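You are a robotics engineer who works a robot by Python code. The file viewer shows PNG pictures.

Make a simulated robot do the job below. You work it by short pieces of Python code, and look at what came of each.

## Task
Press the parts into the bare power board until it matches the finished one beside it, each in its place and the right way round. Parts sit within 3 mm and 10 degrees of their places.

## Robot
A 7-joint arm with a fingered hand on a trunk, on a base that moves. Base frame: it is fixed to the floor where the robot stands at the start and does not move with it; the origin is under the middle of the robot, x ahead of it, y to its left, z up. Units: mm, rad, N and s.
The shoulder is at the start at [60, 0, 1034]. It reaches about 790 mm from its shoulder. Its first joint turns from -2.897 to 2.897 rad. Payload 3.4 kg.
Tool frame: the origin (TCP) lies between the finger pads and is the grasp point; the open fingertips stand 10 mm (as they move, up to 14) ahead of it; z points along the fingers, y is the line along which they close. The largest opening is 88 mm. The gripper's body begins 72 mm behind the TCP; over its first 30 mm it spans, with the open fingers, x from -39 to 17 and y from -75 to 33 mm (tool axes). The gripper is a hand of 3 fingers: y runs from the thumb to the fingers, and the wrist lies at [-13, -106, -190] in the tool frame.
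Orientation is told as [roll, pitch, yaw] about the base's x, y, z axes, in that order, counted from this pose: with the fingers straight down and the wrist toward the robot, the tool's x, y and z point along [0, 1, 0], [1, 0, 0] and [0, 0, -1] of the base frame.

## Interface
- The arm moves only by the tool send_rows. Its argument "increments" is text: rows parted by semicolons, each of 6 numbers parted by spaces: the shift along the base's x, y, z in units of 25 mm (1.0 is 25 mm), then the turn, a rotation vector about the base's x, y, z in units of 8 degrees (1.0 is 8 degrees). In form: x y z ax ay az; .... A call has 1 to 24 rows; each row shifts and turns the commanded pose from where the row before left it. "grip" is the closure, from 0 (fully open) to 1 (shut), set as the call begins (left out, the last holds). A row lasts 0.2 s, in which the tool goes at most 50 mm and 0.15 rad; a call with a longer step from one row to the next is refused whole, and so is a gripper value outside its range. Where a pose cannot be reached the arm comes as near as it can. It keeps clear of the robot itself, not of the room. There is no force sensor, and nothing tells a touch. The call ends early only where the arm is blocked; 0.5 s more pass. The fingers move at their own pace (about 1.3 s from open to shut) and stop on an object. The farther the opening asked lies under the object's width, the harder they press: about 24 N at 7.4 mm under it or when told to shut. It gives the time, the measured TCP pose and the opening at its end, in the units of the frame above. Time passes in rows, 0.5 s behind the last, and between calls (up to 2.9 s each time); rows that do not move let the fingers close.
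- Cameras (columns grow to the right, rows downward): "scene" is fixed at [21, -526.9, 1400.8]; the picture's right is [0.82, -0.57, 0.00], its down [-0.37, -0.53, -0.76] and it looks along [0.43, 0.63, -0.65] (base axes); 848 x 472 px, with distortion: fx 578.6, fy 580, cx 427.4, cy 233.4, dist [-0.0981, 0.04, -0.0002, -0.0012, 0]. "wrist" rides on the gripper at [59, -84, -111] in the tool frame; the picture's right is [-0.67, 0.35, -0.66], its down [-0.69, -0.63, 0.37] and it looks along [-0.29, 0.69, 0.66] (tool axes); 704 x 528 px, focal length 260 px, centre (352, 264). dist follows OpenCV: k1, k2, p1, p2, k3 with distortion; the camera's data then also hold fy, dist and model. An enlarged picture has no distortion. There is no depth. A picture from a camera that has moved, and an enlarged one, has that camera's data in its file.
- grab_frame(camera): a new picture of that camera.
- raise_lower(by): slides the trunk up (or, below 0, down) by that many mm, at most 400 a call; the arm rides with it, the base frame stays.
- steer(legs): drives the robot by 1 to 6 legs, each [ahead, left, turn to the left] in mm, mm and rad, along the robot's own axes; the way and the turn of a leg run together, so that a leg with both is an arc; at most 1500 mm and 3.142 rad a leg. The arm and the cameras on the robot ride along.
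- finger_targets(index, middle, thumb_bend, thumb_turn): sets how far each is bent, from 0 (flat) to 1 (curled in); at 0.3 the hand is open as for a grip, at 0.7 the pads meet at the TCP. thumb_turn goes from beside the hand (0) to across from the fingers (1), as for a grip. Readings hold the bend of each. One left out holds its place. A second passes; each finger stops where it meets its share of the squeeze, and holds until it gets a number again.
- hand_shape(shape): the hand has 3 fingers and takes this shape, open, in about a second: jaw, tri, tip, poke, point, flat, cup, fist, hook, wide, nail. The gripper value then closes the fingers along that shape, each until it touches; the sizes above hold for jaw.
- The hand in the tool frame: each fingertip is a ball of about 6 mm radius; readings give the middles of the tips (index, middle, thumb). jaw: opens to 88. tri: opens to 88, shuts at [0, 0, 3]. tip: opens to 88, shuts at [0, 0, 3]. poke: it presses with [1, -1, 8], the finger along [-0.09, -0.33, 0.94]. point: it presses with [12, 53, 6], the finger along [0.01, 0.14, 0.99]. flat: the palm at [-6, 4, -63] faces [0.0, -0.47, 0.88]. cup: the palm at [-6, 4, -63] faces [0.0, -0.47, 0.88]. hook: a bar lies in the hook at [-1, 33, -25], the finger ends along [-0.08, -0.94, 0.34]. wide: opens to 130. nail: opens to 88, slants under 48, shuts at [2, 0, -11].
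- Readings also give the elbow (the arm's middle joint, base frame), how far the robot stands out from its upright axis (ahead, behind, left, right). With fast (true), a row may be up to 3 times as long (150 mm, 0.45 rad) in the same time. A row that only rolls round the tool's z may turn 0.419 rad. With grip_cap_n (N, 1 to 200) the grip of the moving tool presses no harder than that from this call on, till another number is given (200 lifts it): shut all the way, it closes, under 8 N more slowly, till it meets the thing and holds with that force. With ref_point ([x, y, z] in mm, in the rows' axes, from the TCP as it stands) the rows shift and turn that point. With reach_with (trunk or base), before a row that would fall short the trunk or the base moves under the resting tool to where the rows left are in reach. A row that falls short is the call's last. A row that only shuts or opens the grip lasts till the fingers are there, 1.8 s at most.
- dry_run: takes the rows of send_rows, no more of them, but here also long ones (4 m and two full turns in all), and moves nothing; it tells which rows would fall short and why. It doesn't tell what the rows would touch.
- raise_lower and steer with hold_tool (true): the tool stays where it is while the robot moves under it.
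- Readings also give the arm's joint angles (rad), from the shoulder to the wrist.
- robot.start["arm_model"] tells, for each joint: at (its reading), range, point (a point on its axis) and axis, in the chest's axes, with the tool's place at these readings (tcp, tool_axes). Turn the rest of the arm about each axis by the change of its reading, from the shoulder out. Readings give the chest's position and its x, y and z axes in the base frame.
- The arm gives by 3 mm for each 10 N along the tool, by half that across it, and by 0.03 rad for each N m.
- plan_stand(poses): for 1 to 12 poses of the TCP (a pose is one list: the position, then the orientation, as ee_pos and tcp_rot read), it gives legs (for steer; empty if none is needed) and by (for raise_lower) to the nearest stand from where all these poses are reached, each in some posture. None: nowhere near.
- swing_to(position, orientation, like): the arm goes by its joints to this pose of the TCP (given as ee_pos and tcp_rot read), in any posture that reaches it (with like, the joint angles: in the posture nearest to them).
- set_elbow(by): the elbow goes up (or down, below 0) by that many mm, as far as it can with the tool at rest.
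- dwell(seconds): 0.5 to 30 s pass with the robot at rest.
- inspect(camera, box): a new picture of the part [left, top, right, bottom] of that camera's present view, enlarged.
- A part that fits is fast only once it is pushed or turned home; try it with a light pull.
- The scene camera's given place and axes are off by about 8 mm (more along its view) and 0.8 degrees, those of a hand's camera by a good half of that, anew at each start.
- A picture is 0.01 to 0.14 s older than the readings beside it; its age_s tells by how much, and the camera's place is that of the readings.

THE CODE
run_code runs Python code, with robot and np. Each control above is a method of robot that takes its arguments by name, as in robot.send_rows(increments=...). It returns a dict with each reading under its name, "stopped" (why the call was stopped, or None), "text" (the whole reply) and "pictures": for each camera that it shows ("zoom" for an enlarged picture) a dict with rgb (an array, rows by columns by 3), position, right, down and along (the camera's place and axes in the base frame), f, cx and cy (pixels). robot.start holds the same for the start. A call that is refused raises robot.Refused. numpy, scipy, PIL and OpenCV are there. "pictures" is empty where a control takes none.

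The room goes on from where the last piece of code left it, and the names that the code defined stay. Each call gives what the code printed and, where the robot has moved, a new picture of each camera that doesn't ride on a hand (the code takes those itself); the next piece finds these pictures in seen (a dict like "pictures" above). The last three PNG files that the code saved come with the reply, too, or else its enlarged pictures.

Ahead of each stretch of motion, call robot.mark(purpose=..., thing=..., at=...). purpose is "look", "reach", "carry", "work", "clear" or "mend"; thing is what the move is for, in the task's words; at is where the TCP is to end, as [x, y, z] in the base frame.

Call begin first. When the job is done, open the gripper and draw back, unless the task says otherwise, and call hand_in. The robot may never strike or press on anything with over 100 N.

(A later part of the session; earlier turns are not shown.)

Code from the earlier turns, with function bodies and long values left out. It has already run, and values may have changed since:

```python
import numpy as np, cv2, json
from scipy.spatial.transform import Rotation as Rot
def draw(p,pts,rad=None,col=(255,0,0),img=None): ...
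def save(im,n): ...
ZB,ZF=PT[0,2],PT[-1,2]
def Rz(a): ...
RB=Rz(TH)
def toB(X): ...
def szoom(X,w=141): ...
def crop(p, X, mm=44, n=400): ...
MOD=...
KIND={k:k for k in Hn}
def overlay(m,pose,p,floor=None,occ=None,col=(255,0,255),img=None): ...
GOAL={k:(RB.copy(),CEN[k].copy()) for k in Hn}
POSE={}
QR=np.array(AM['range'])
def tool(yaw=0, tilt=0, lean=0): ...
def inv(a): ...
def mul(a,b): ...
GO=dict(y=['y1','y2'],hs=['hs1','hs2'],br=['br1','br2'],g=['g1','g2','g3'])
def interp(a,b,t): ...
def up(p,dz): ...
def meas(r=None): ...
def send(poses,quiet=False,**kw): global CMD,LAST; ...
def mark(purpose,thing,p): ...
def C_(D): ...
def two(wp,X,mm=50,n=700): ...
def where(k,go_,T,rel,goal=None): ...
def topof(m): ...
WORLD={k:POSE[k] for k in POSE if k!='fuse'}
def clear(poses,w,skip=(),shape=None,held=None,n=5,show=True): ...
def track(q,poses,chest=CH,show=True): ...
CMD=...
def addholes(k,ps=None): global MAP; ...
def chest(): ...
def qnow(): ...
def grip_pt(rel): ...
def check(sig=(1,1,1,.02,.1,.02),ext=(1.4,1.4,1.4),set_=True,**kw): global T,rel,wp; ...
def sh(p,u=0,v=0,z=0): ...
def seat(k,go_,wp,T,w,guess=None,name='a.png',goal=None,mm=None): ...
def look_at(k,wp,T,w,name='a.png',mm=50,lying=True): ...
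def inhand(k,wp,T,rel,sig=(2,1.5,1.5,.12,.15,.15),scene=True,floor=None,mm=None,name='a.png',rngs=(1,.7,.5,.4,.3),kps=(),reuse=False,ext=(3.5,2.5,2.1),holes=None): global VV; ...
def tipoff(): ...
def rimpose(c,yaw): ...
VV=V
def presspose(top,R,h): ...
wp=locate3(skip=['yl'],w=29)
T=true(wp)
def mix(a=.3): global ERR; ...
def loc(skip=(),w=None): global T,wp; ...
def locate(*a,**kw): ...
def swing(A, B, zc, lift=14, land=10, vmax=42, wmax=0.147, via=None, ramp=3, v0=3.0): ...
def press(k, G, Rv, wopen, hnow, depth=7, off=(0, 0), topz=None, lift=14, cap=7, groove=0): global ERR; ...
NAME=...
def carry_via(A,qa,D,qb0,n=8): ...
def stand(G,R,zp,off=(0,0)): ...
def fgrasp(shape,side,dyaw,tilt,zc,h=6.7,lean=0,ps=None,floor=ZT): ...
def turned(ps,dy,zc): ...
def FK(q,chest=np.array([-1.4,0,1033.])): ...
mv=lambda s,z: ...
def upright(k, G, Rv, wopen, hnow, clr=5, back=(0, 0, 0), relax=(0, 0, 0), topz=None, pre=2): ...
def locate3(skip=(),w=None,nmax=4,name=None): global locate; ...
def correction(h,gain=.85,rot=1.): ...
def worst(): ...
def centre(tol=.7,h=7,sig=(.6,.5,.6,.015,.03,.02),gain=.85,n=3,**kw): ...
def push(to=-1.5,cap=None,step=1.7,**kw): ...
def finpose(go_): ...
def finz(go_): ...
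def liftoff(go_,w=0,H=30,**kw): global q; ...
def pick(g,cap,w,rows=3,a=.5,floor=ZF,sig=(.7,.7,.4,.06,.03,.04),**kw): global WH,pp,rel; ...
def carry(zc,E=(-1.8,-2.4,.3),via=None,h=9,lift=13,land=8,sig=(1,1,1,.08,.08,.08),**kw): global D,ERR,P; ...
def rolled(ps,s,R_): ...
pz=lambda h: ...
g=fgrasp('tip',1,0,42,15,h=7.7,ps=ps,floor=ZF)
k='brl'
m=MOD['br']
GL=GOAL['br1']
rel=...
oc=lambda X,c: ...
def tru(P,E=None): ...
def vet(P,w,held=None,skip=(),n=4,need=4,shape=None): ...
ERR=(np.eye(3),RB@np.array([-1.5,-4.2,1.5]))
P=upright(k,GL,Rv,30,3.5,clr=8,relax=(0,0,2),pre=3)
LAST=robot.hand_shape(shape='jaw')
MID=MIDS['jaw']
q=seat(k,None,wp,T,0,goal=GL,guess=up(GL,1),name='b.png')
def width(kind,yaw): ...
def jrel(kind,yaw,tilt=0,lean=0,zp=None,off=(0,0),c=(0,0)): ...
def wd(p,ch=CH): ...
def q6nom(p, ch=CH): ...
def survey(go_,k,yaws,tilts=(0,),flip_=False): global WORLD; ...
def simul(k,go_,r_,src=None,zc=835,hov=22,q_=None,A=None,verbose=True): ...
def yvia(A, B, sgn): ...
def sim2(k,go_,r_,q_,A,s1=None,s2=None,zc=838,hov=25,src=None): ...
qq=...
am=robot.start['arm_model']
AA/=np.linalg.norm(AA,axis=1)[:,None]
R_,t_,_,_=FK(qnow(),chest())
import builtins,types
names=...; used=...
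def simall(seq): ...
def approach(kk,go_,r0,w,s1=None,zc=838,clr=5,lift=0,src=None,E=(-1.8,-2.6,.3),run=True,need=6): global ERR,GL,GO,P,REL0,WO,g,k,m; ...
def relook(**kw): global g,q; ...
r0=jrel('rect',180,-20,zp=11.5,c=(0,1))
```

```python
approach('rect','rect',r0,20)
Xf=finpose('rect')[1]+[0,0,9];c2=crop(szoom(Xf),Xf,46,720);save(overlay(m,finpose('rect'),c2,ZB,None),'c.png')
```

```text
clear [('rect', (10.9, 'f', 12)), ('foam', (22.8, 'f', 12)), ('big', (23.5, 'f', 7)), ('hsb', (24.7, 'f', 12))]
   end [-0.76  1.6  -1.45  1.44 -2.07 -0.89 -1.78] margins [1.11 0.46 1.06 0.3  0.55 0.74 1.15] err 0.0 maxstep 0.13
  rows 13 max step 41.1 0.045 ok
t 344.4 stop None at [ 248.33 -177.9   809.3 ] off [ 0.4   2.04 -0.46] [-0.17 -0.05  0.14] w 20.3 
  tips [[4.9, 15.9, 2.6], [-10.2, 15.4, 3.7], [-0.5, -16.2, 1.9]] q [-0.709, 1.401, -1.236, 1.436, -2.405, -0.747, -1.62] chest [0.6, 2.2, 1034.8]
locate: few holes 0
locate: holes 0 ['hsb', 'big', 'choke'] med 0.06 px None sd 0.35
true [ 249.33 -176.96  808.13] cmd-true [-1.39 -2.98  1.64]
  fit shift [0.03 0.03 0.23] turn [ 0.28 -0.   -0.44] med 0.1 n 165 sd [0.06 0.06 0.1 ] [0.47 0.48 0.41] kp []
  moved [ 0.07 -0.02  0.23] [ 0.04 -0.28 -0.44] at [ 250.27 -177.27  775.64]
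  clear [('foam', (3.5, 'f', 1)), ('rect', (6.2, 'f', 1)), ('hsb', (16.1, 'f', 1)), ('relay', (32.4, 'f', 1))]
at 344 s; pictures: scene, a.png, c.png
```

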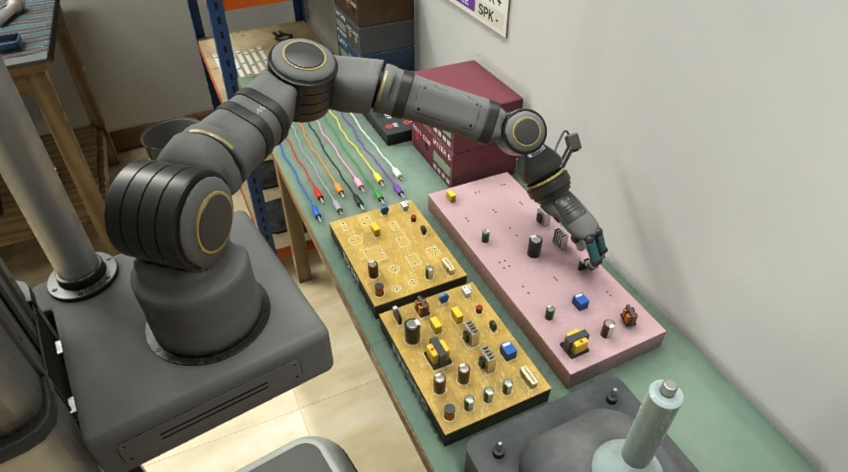

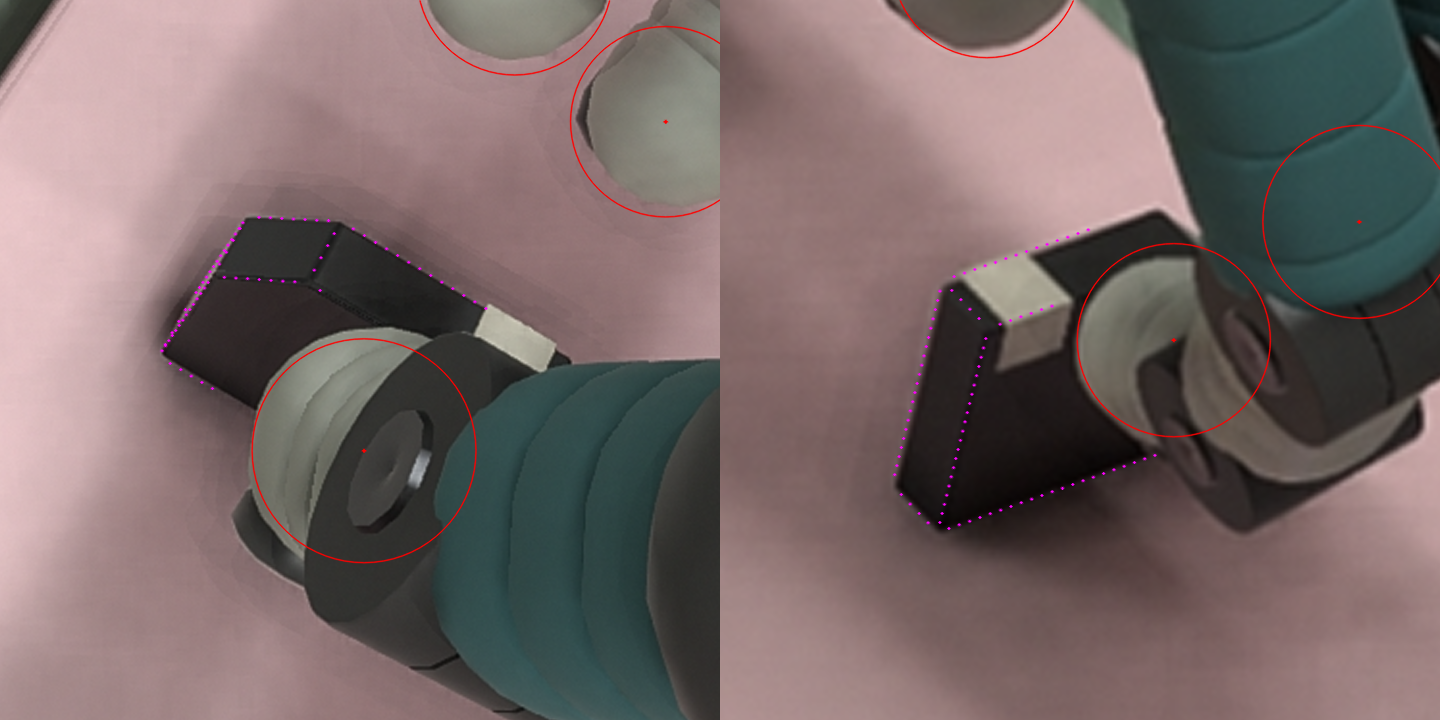

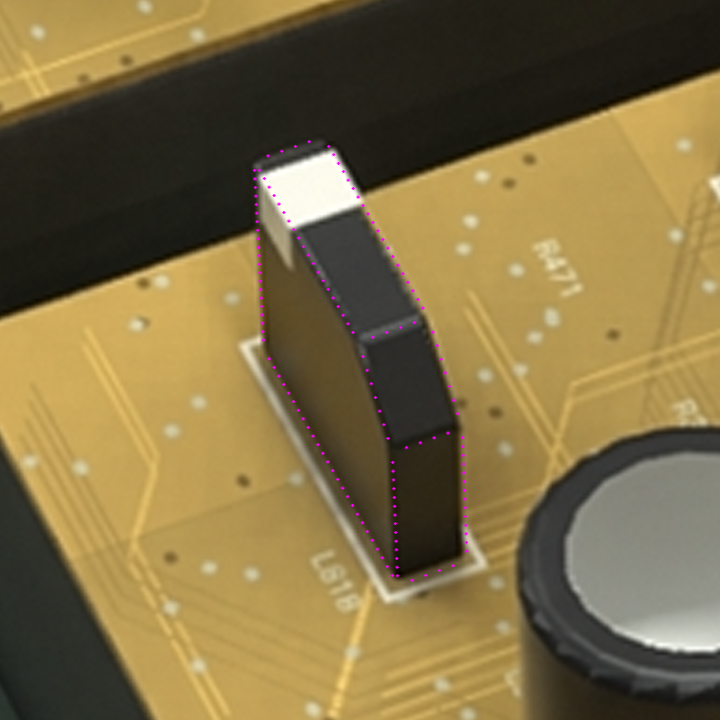

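```python
POSE[k]=q;WORLD[k]=q
ok=pick(g,16,4.8,rows=3);print(ok)
```

```text
t 345.5 stop None at [ 247.62 -178.52  791.6 ] off [-1.    1.16  0.44] [ 0.22 -0.04  0.15] w 20.3 
  tips [[4.9, 15.9, 2.6], [-10.2, 15.4, 3.7], [-0.5, -16.2, 1.9]] q [-0.695, 1.431, -1.213, 1.419, -2.391, -0.737, -1.6] chest [0.7, 2.2, 1034.8]
t 347.3 stop None at [ 247.95 -178.06  790.9 ] off [-0.66  1.62 -0.26] [ 0.11 -0.04  0.15] w 1.7 
  tips [[1.5, 4.3, 2.8], [-9.8, 5.2, 3.5], [-0.2, -6.5, 2.3]] q [-0.693, 1.431, -1.213, 1.419, -2.391, -0.735, -1.6] chest [0.7, 2.0, 1034.8]
locate: few holes 2
locate: holes 0 ['hsb', 'choke'] med 0.07 px None sd 0.48
true [ 248.98 -177.64  789.93] cmd-true [-0.36 -2.03  1.23]
  off [-0.82  0.31 -0.03]
  coarse [-0.35 -0.35 -0.35] score 0.6
  fit shift [-0.6  -0.17 -0.48] turn [-3.19  0.14  2.97] med 0.04 n 123 sd [0.09 0.1  0.17] [0.62 0.51 0.56] kp []
  pinch point in the part [-0.42  1.04 11.  ]
   [ 249.56 -177.61  775.88] [-0.14  1.98 -3.89]
True
at 347 s; pictures: scene, b.png
```

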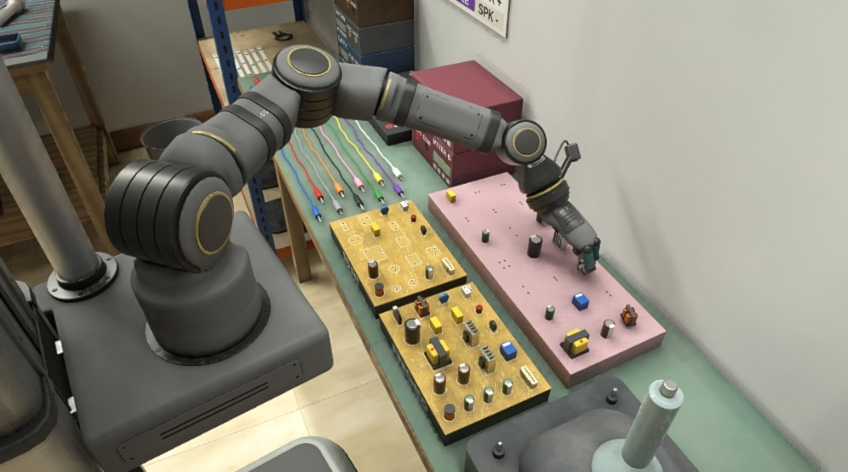

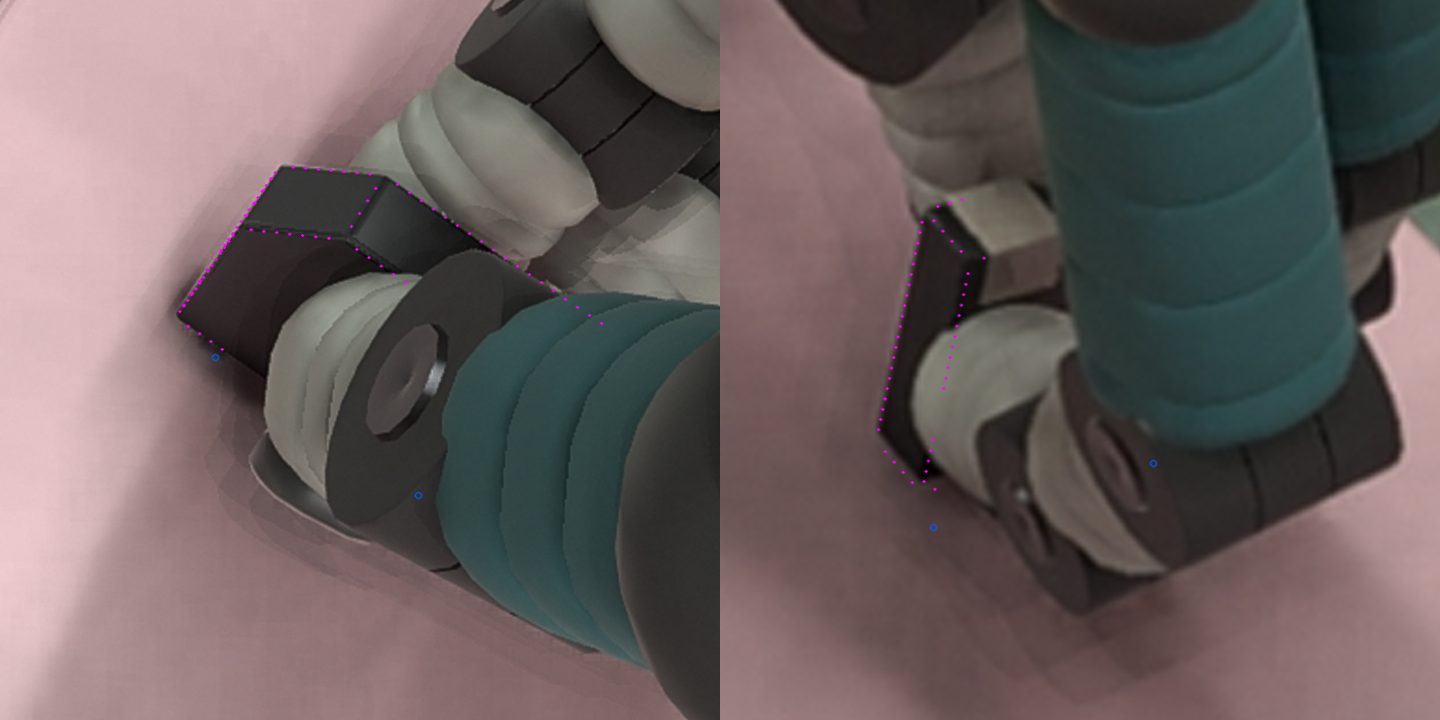

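```python
k0pose=POSE[k]
ok=carry(842,E=(-1.4,-3.0,1.0),sig=(1,1,1,.1,.08,.08));print(ok)
if ok: addholes(k,k0pose)
```

```text
clear [('foam', (-3.7, 'p', 0)), ('board', (2.4, 'p', 19)), ('big', (13.0, 'p', 6)), ('hsb', (20.7, 'f', 0))]
   end [-1.29  1.18 -1.    1.59 -2.28 -1.68  0.2 ] margins [1.55 0.45 1.01 0.97 0.5  0.24 1.29] err 0.0 maxstep 0.22
  rows 20 max step 37.4 0.136 ok
t 351.7 stop None at [-58.27  86.21 793.  ] off [ 0.37  1.32 -1.56] [-0.25 -0.18  0.01] w 0.2 
  tips [[6.6, 3.0, 2.3], [-10.0, 6.6, 3.0], [-0.7, -6.8, 2.3]] q [-1.337, 1.288, -1.112, 1.566, -2.173, -1.759, 0.155] chest [-1.0, 0.7, 1036.5]
locate: holes 30 ['bdisc', 'yl'] med 0.08 px 0.08 sd 0.07
true [-56.5   88.45 792.38] cmd-true [-2.15 -3.56  2.18] [0.17 0.19 0.03] meas-true [-1.78 -2.24  0.62]
  coarse [ 0.7 -1.4 -0.7] score 0.39
  fit shift [ 0.5  -1.74 -0.6 ] turn [-0.06 -0.1  -0.22] med 0.07 n 143 sd [0.12 0.09 0.17] [0.43 0.7  0.73] kp []
  pinch point in the part [-2.14  1.2  10.19]
  part from goal: shift [2.49 0.39 8.63] turn [-0.08 -0.05  0.17] pin tips off [[2.47, 0.38, 8.62], [2.52, 0.38, 8.64]]
[2.49 0.38 8.63]
True
holes added rect [[257.76, -177.2], [242.75, -177.23]]
at 352 s; pictures: scene, a.png
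```

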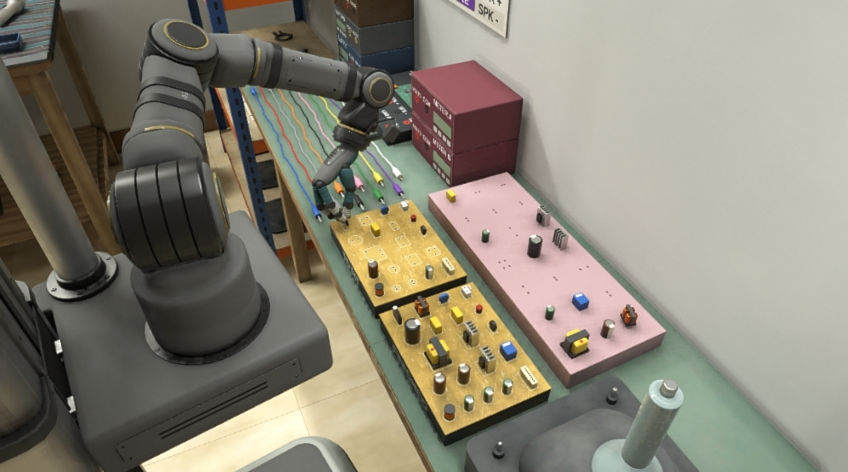

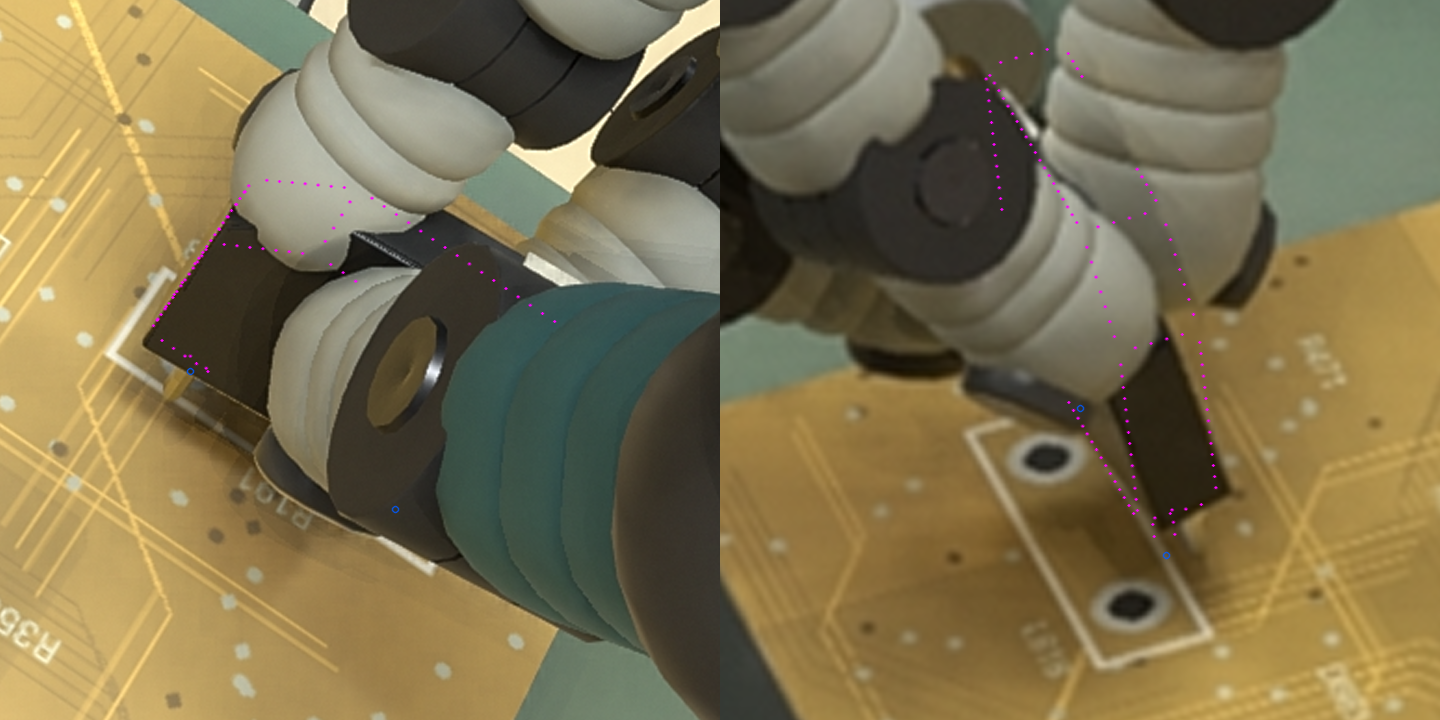

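```python
rel=inhand(k,wp,T,rel,sig=(3,3,3,.5,.3,.3),floor=ZB,name='b.png',rngs=(.7,.5,.4,.3),reuse=True,kps=[(0,(2.4,-11,0),143,344),(0,(0,-7.5,-6),170,400),(0,(2.4,-6,18),352,233),(1,(2.4,-11,0),511,492),(1,(-2.4,-11,0),443,530),(1,(0,-7.5,-6),476,553)]);grip_pt(rel);where(k,None,T,rel,GL)
print('tips in part',(np.array(LAST['fingertips'])-rel[1])@rel[0])
save(np.hstack([c['rgb'] for c in VV]),'a.png')
```

```text
fit shift [-0.86  1.76  1.36] turn [11.46  3.19 -0.85] med 0.08 n 177 sd [0.08 0.07 0.07] [0.24 0.35 0.48] kp [ 0.04  0.18 -0.01 -0.17 -0.05 -0.13  0.04 -0.01 -0.25 -0.03  0.19  0.1 ]
  pinch point in the part [-0.17  0.75 11.48]
  part from goal: shift [2.72 0.4  7.62] turn [ -2.74 -10.72   4.77] pin tips off [[3.26, 0.13, 7.32], [4.44, 0.2, 8.15]]
tips in part [[-2.83 -6.84 14.64]
 [-7.02  8.87  9.68]
 [ 6.64  0.03 11.1 ]]
at 352 s; pictures: b.png, a.png
```

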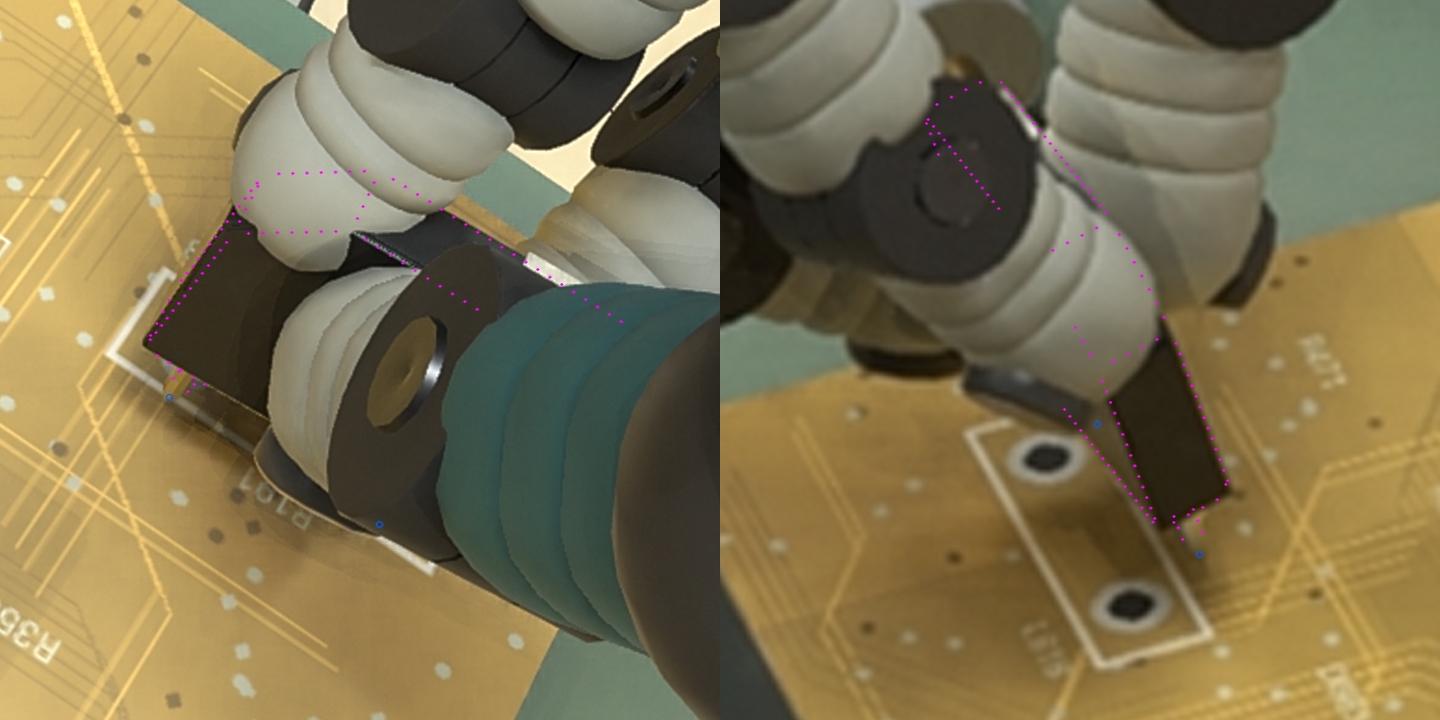

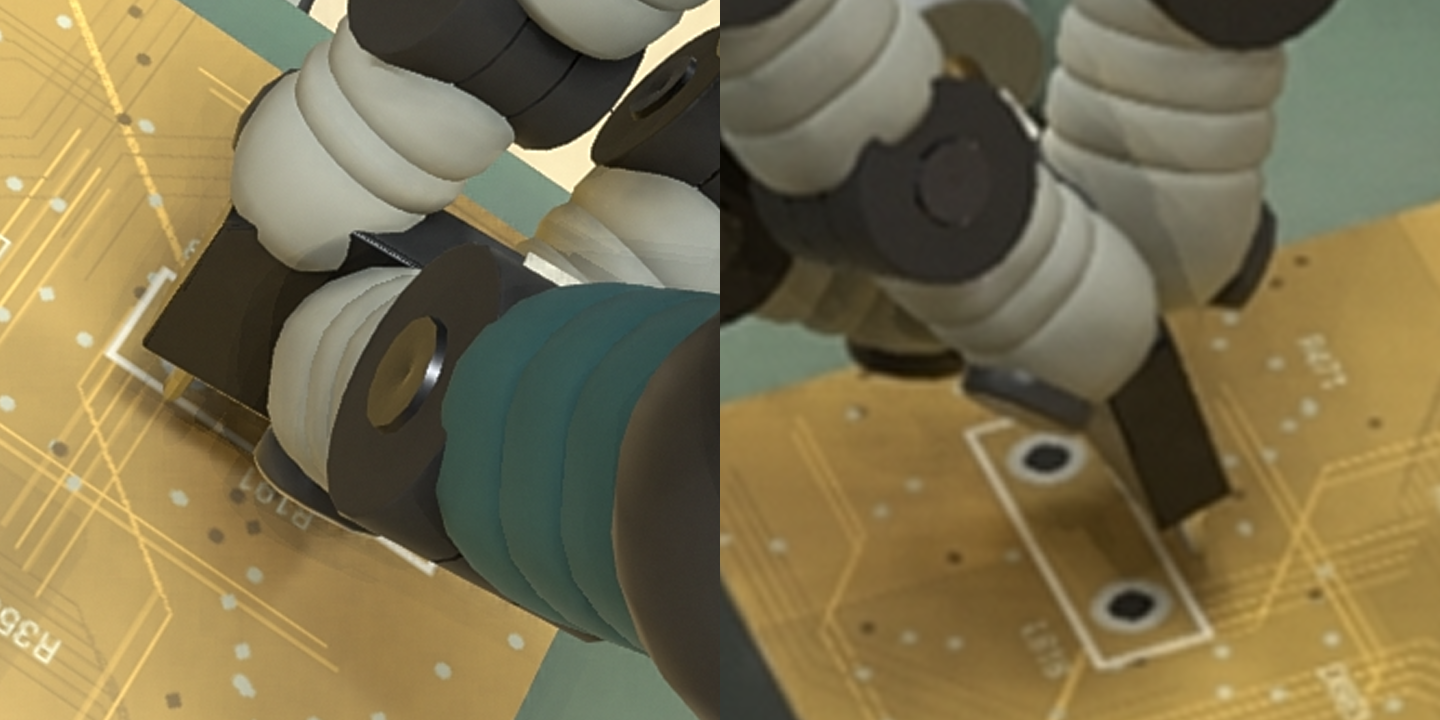

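```python
B=correction(7.8,gain=.9);P=[interp(CMD,B,t) for t in(.2,.5,.8,1)]
if vet(P,4.8,(k,rel)):
    mark('carry',NAME[k],B);send(P);check(sig=(.8,.8,.8,.1,.05,.05),ext=None,name='b.png');print(tipoff(),worst())
```

```text
clear [('board', (0.8, 'p', 0)), ('bench', (30.8, 'p', 0)), ('yl', (33.7, 'f', 3)), ('leads', (42.3, 'p', 0))]
   end [-1.04  1.15 -0.79  1.45 -2.34 -1.77  0.25] margins [1.61 0.86 1.58 1.01 0.52 0.23 2.75] err 0.0 maxstep 0.08
  rows 4 max step 0.3 0.063 ok
t 353.1 stop None at [-58.35  86.7  793.8 ] off [-0.1   2.79 -1.17] [ 0.11 -0.15 -0.2 ] w 0.6 
  tips [[5.9, 3.6, 3.3], [-10.3, 4.7, 3.2], [-0.7, -6.8, 2.3]] q [-1.126, 1.25, -0.951, 1.449, -2.211, -1.857, 0.178] chest [0.3, 0.7, 1036.0]
locate: holes 24 ['bdisc', 'yl'] med 0.07 px 0.1 sd 0.06
true [-56.95  88.34 792.76] cmd-true [-1.3  -4.43  2.2 ] [-0.14  0.05  0.18] meas-true [-1.4  -1.64  1.04]
  fit shift [ 0.76 -0.59  0.08] turn [-2.46 -1.84 -2.25] med 0.07 n 172 sd [0.1  0.08 0.11] [0.39 0.59 0.57] kp []
  pinch point in the part [-0.75  1.52 11.35]
  part from goal: shift [-0.48  0.62  7.83] turn [2.39 3.1  0.97] pin tips off [[-0.93, 0.86, 8.16], [-0.69, 0.88, 7.53]]
[-0.81  0.87  7.84] 1.2665845988919837
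at 353 s; pictures: scene, b.png
```

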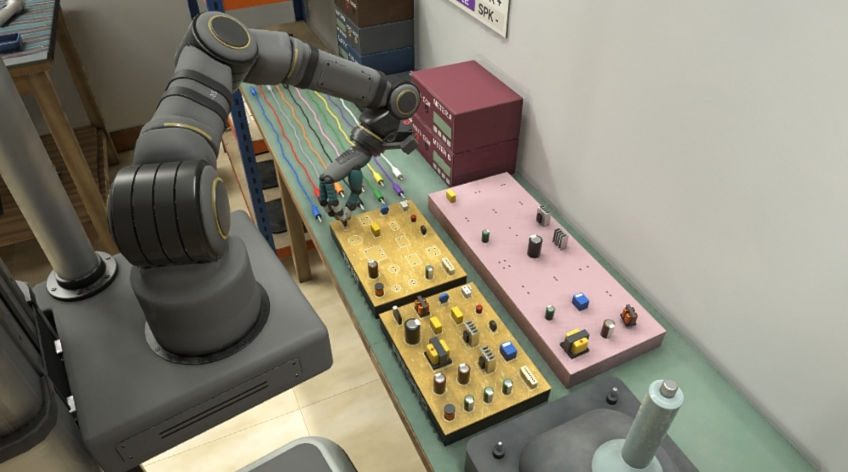

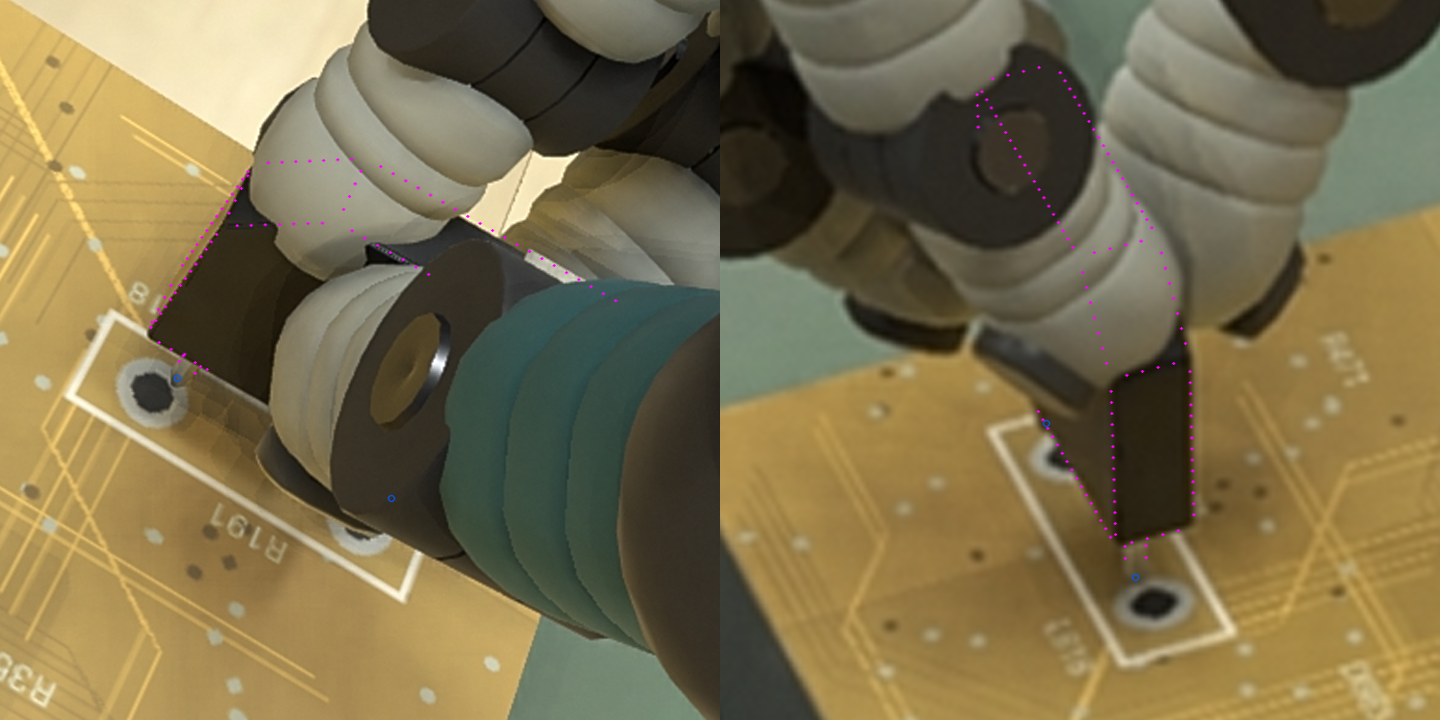

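```python
o=centre(tol=.6,sig=(.6,.6,.6,.04,.03,.03),n=2)
print(worst())
if worst()<.75:
    print(finz('rect'));d=push(-2.0)
```

```text
locate: holes 24 ['bdisc', 'yl'] med 0.07 px 0.1 sd 0.07
true [-57.56  88.17 792.2 ] cmd-true [-1.1  -4.15  1.9 ] [0.26 0.06 0.12] meas-true [-0.48 -1.52  0.2 ]
  fit shift [0.07 0.48 0.18] turn [ 1.59 -1.5   1.89] med 0.06 n 167 sd [0.1  0.07 0.11] [0.37 0.59 0.5 ] kp []
  pinch point in the part [-0.26  1.64 11.44]
  part from goal: shift [-0.42 -0.13  7.2 ] turn [ 0.89 -2.17 -1.34] pin tips off [[-0.02, -0.04, 7.33], [-0.36, -0.03, 7.09]]
   tips [-0.19 -0.04  7.21] worst 0.37
0.36610004873630503
0.03
t 355.7 stop None at [-57.84  86.68 785.4 ] off [0.73 2.64 0.5 ] [-0.19 -0.19 -0.06] w 1.5 
  tips [[5.8, 3.0, 3.6], [-8.6, 5.6, 3.1], [-0.4, -5.8, 1.9]] q [-1.157, 1.265, -0.962, 1.459, -2.204, -1.815, 0.234] chest [0.0, 0.8, 1036.0]
locate: holes 23 ['bdisc', 'yl'] med 0.08 px 0.11 sd 0.06
true [-56.83  88.18 785.35] cmd-true [-1.74 -4.14 -0.45]
  coarse [0.35 0.35 0.  ] score 0.58
  fit shift [0.36 0.11 0.14] turn [-0.49 -1.91  0.4 ] med 0.05 n 154 sd [0.09 0.07 0.11] [0.41 0.68 0.57] kp []
  pinch point in the part [-0.15  2.02 11.41]
  part from goal: shift [ 0.14 -0.13  0.31] turn [ 2.75 -1.98 -2.09] pin tips off [[0.62, 0.14, 0.68], [0.09, 0.17, -0.05]]
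[0.36 0.15 0.32]
at 356 s; pictures: scene, b.png, a.png
```

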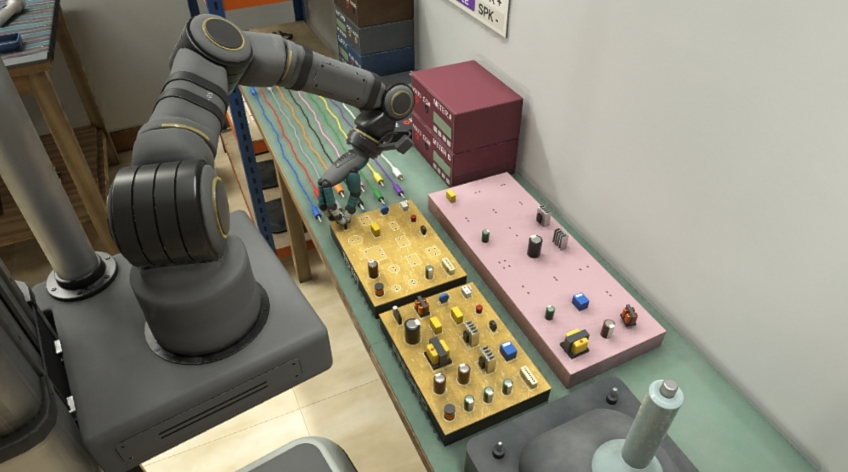

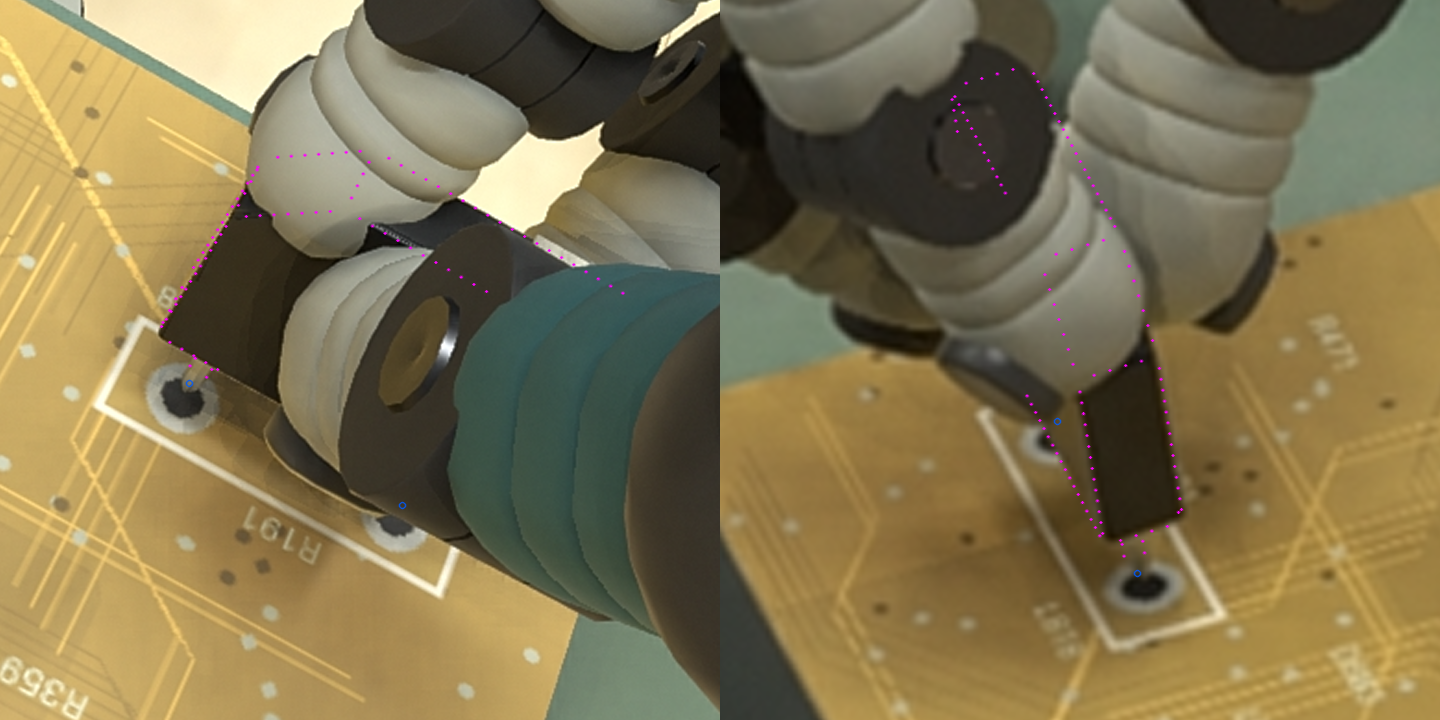

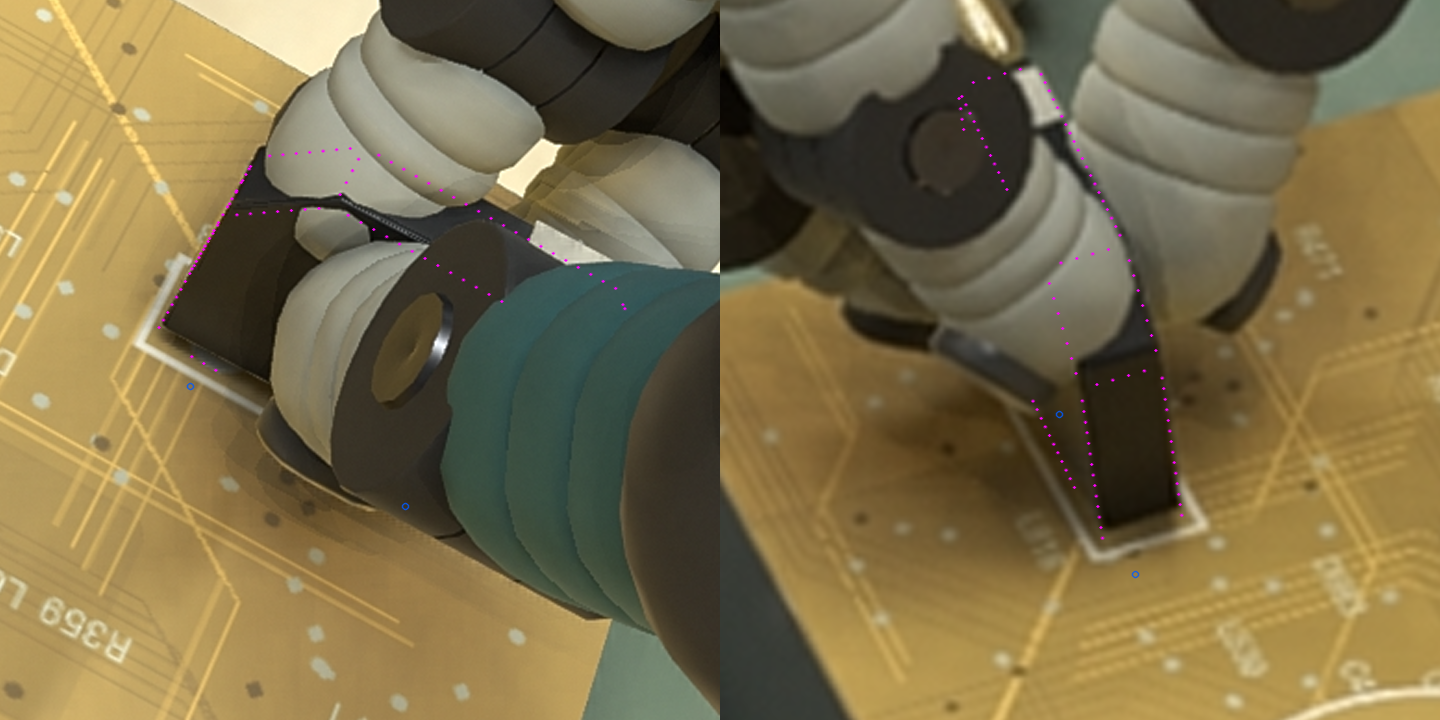

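```python
def thumbpt(w): return np.array([0.2,-(w/2+6),2.6])
def overtop(Rv,w,hnow,pt=(0,0),clr=2.5,relax=2,pre=2,topz=None,tp=None):
    # let go, rise clear of the top while turning upright, and bring the thumb (or tp) over the top
    topz=topz or topof(m);tp=thumbpt(w) if tp is None else tp
    X=GL[1]+GL[0]@np.array([pt[0],pt[1],topz+hnow+6.3+clr]);B=C_((Rv,X-Rv@tp));A=up(CMD,relax)
    mA=A[1]+A[0]@MID;mB=B[1]+B[0]@MID;dz=mB[2]-mA[2];ang=Rot.from_matrix(B[0]@A[0].T).magnitude()
    n=max(int(np.ceil(ang/.13))+1,int(np.ceil(dz/5.5))+2);v=np.r_[.5,np.ones(n-2),.5];s=np.cumsum(v)/v.sum()
    P=[interp(CMD,A,(i+1)/pre) for i in range(pre)]
    for t in s:
        R=interp(A,B,t)[0];X=mA.copy();X[2]+=dz*min(1,t*1.3);X[:2]+=(mB-mA)[:2]*np.clip((t-.55)/.45,0,1)**2*.5;P.append((R,X-R@MID))
    if np.linalg.norm((mB-mA)[:2])>3: P.append(interp(P[-1],B,.75))
    return P+[B]
WORLD[k]=up(GL,1);ERR=(np.eye(3),RB@np.array([-1.5,-3.9,1.6]))
Rv=tool(170);P=overtop(Rv,18,1.0,pt=(0,.5));print(vet(P,18,need=1.5))
for i in range(len(P)): print(i,clear(tru(P)[i],18,show=False,n=2))
```

```text
clear [('rect', (2.1, 'f', 7)), ('board', (3.4, 'f', 0)), ('yl', (29.9, 'f', 2)), ('bench', (33.4, 'f', 0))]
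   end [-1.16  0.9  -0.89  1.87 -2.14 -1.5   0.07] margins [1.71 0.88 1.68 0.69 0.55 0.26 2.72] err 0.0 maxstep 0.1
  rows 9 max step 5.4 0.095 ok
True
0 [('board', (3.4, 'f', 0)), ('rect', (4.5, 'f', 0))]
1 [('board', (4.4, 'f', 0)), ('rect', (4.5, 'f', 0))]
2 [('rect', (4.5, 'f', 0)), ('board', (7.1, 'f', 0))]
3 [('rect', (4.4, 'f', 0)), ('board', (12.5, 'f', 0))]
4 [('rect', (5.5, 'f', 0)), ('board', (17.9, 'f', 0))]
5 [('rect', (4.7, 'f', 0)), ('board', (21.0, 'f', 0))]
6 [('rect', (2.9, 'f', 0)), ('board', (21.1, 'f', 0))]
7 [('rect', (2.1, 'f', 0)), ('board', (21.1, 'f', 0))]
8 [('rect', (2.1, 'f', 0)), ('board', (21.1, 'f', 0))]
at 356 s; pictures: scene
```

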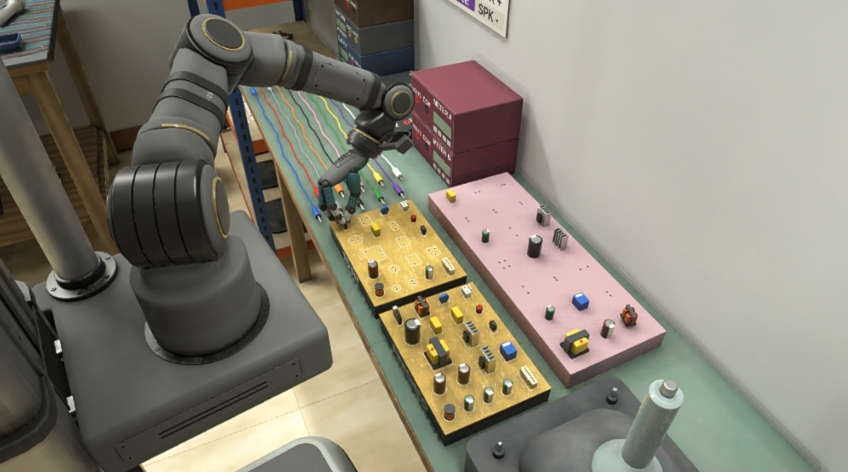

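```python
mark('clear',NAME[k],up(CMD,2))
send([up(CMD,.7),up(CMD,1.5)],grip=1-18/88)
loc([k],18);q=seat(k,None,wp,T,18,goal=GL,guess=up(GL,1),name='b.png')
```

```text
t 357.3 stop None at [-59.18  86.17 784.7 ] off [-0.61  2.13 -1.7 ] [-0.19 -0.19 -0.11] w 17.1 
  tips [[4.6, 14.9, 3.3], [-8.9, 16.1, 3.4], [-0.6, -16.1, 3.4]] q [-1.161, 1.264, -0.962, 1.466, -2.204, -1.813, 0.234] chest [0.2, 0.7, 1036.0]
locate: holes 22 ['bdisc', 'yl'] med 0.07 px 0.09 sd 0.06
true [-57.86  87.69 784.75] cmd-true [-0.71 -3.65  1.65]
  coarse [-0.01 -0.36 -0.35] score 0.69
  SEAT rect shift [ 0.03 -0.24  0.65] turn [ 2.61 -0.54 -0.41]
at 357 s; pictures: scene, b.png
```

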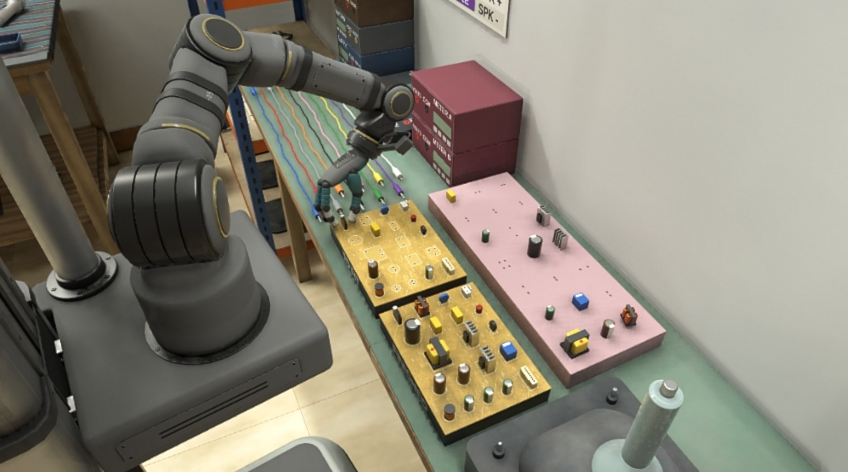

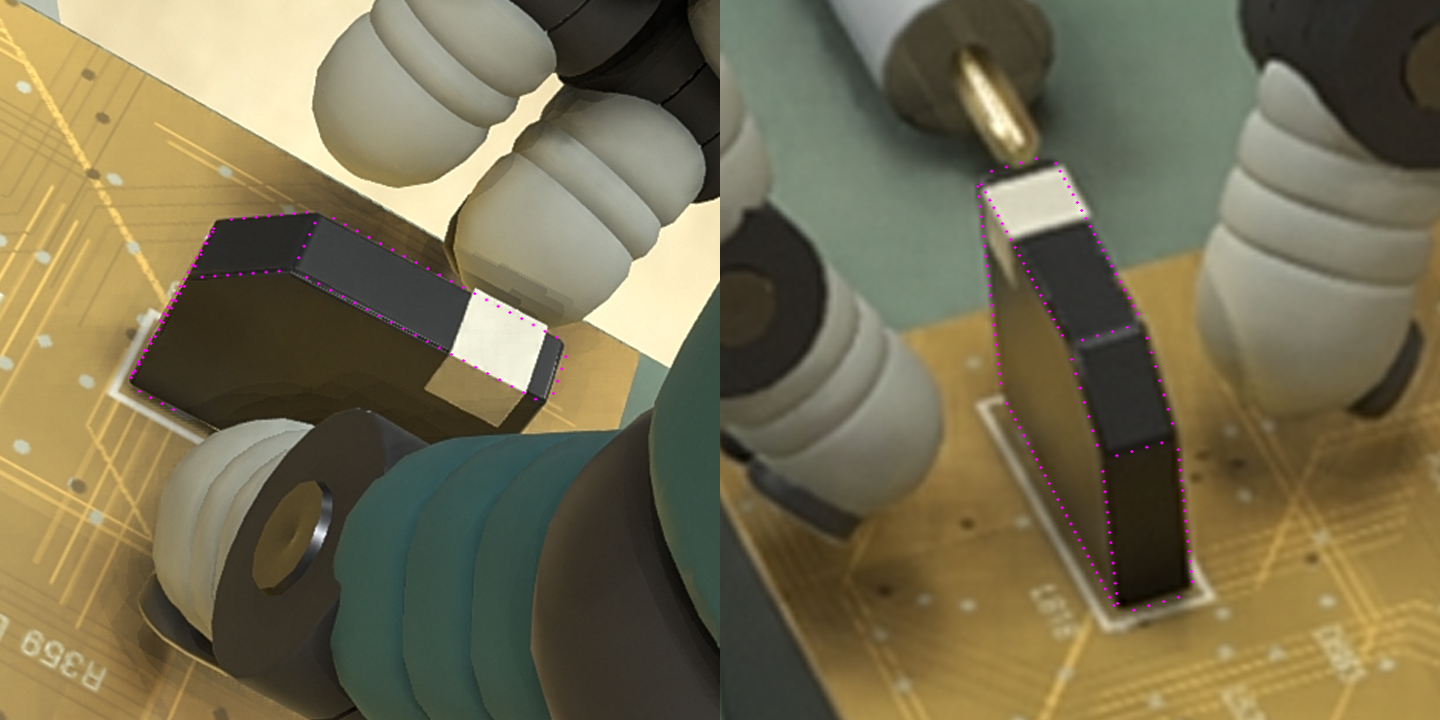

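```python
WORLD[k]=q;mix(.6)
P=overtop(Rv,17.5,.7,pt=(0,1.5),clr=3.2,relax=0,pre=0)
if vet(P,18,need=1.5):
    mark('reach',NAME[k],P[-1]);send(P);loc([k],18)
    th=np.array(LAST['fingertips'][2]);print('thumb over goal',(T[1]+T[0]@thumbpt(17.5)-GL[1])@RB,(T[1]+T[0]@th-GL[1])@RB)
    X=GL[1]+[0,0,18];V=two(wp,X,46,720);save(np.hstack([draw(c,np.array([T[1]+T[0]@thumbpt(17.5)]),6) for c in V]),'a.png')
```

```text
clear [('rect', (2.7, 'f', 6)), ('board', (7.2, 'f', 0)), ('yl', (29.4, 'f', 0)), ('bench', (37.2, 'f', 0))]
   end [-1.16  0.91 -0.9   1.87 -2.13 -1.51  0.07] margins [1.7  0.9  1.66 0.7  0.59 0.28 2.76] err 0.0 maxstep 0.09
  rows 7 max step 5.3 0.096 ok
t 358.9 stop None at [-71.26  90.37 802.7 ] off [0.76 1.64 0.27] [ 0.04  0.02 -0.12] w 16.9 
  tips [[4.6, 14.9, 3.3], [-8.9, 16.1, 3.4], [-0.6, -16.1, 3.4]] q [-1.234, 1.011, -1.009, 1.854, -2.039, -1.597, 0.026] chest [0.2, 0.6, 1036.0]
locate: holes 19 ['yl'] med 0.09 px 0.16 sd 0.11
true [-69.68  92.23 801.36] cmd-true [-2.34 -3.5   1.07]
thumb over goal [ 1.56  2.13 28.22] [ 3.02  2.68 27.42]
at 359 s; pictures: scene, a.png
```

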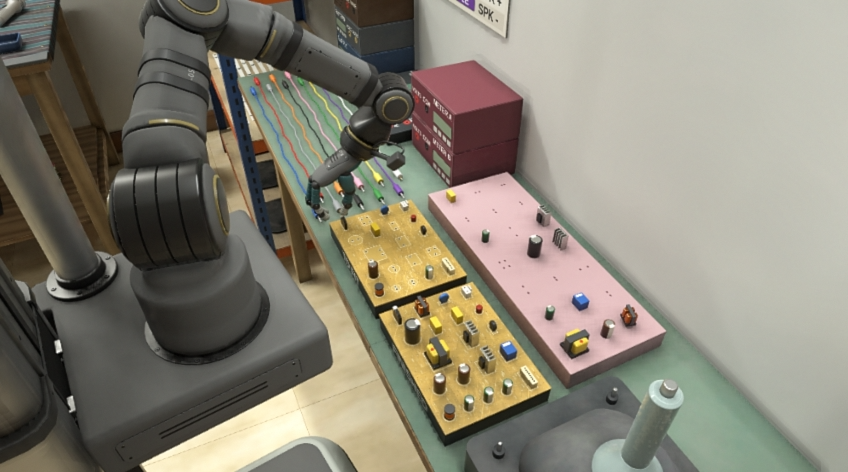

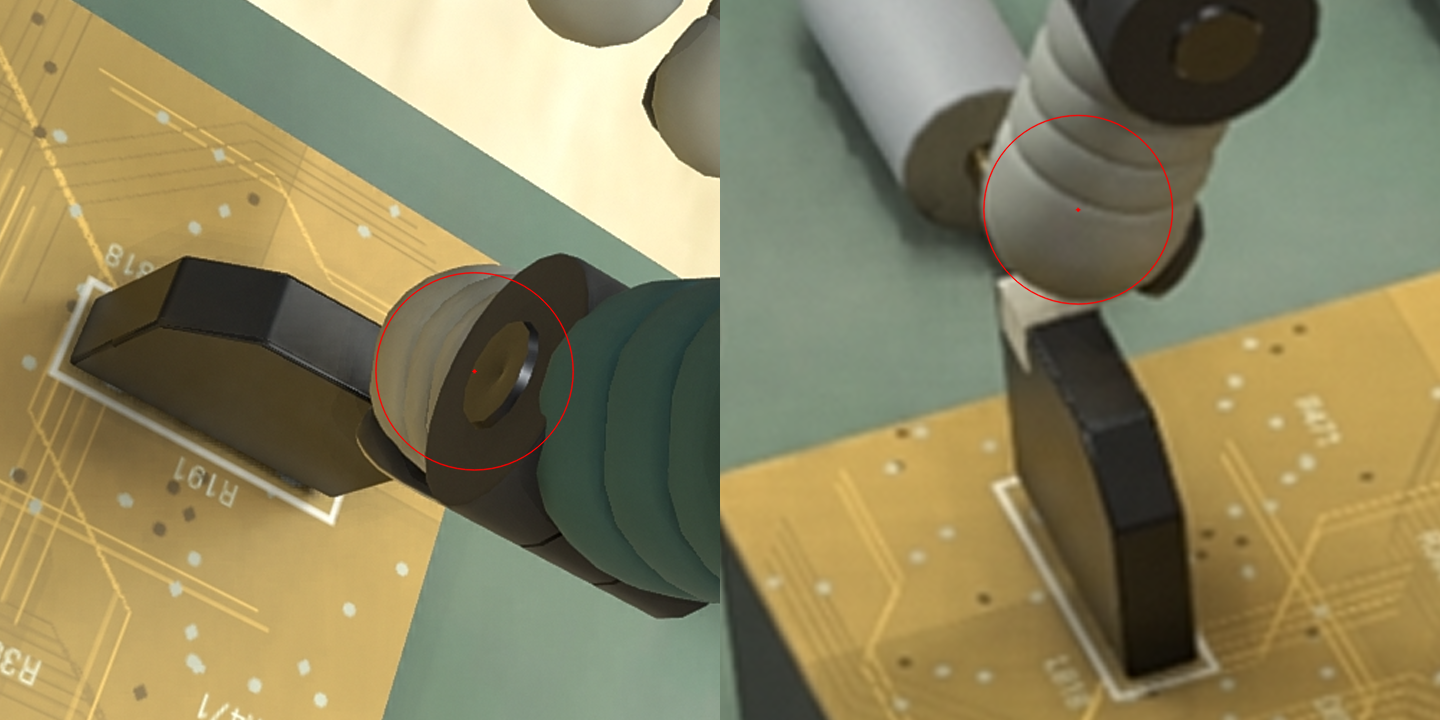

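```python
A=CMD;mark('work',NAME[k],sh(A,-1.8,-1,-4))
send([sh(A,-1.4,-.8,-1),sh(A,-1.8,-1,-3),sh(A,-1.8,-1,-5.2),sh(A,-1.8,-1,-7.4),sh(A,-1.8,-1,-9.6)])
loc([k],18);print('thumb over goal',(T[1]+T[0]@thumbpt(17.5)-GL[1])@RB)
q=seat(k,None,wp,T,18,goal=GL,guess=GL,name='b.png')
```

```text
t 360.5 stop None at [-72.41  89.28 796.  ] off [1.41 1.55 3.17] [ 0.15 -0.35 -0.23] w 19.2 
  tips [[4.6, 14.9, 3.3], [-8.9, 16.1, 3.4], [-0.7, -15.2, 2.3]] q [-1.234, 1.018, -0.997, 1.861, -2.028, -1.581, 0.019] chest [-0.2, 0.3, 1036.1]
locate: holes 25 ['yl'] med 0.1 px 0.16 sd 0.09
true [-71.58  92.26 795.4 ] cmd-true [-2.24 -4.52 -2.57]
thumb over goal [-0.34  2.14 22.32]
  coarse [-0.36 -0.01 -0.35] score 0.79
  SEAT rect shift [-0.09  0.11 -0.29] turn [-0.34 -1.75 -0.19]
at 360 s; pictures: scene, b.png
```

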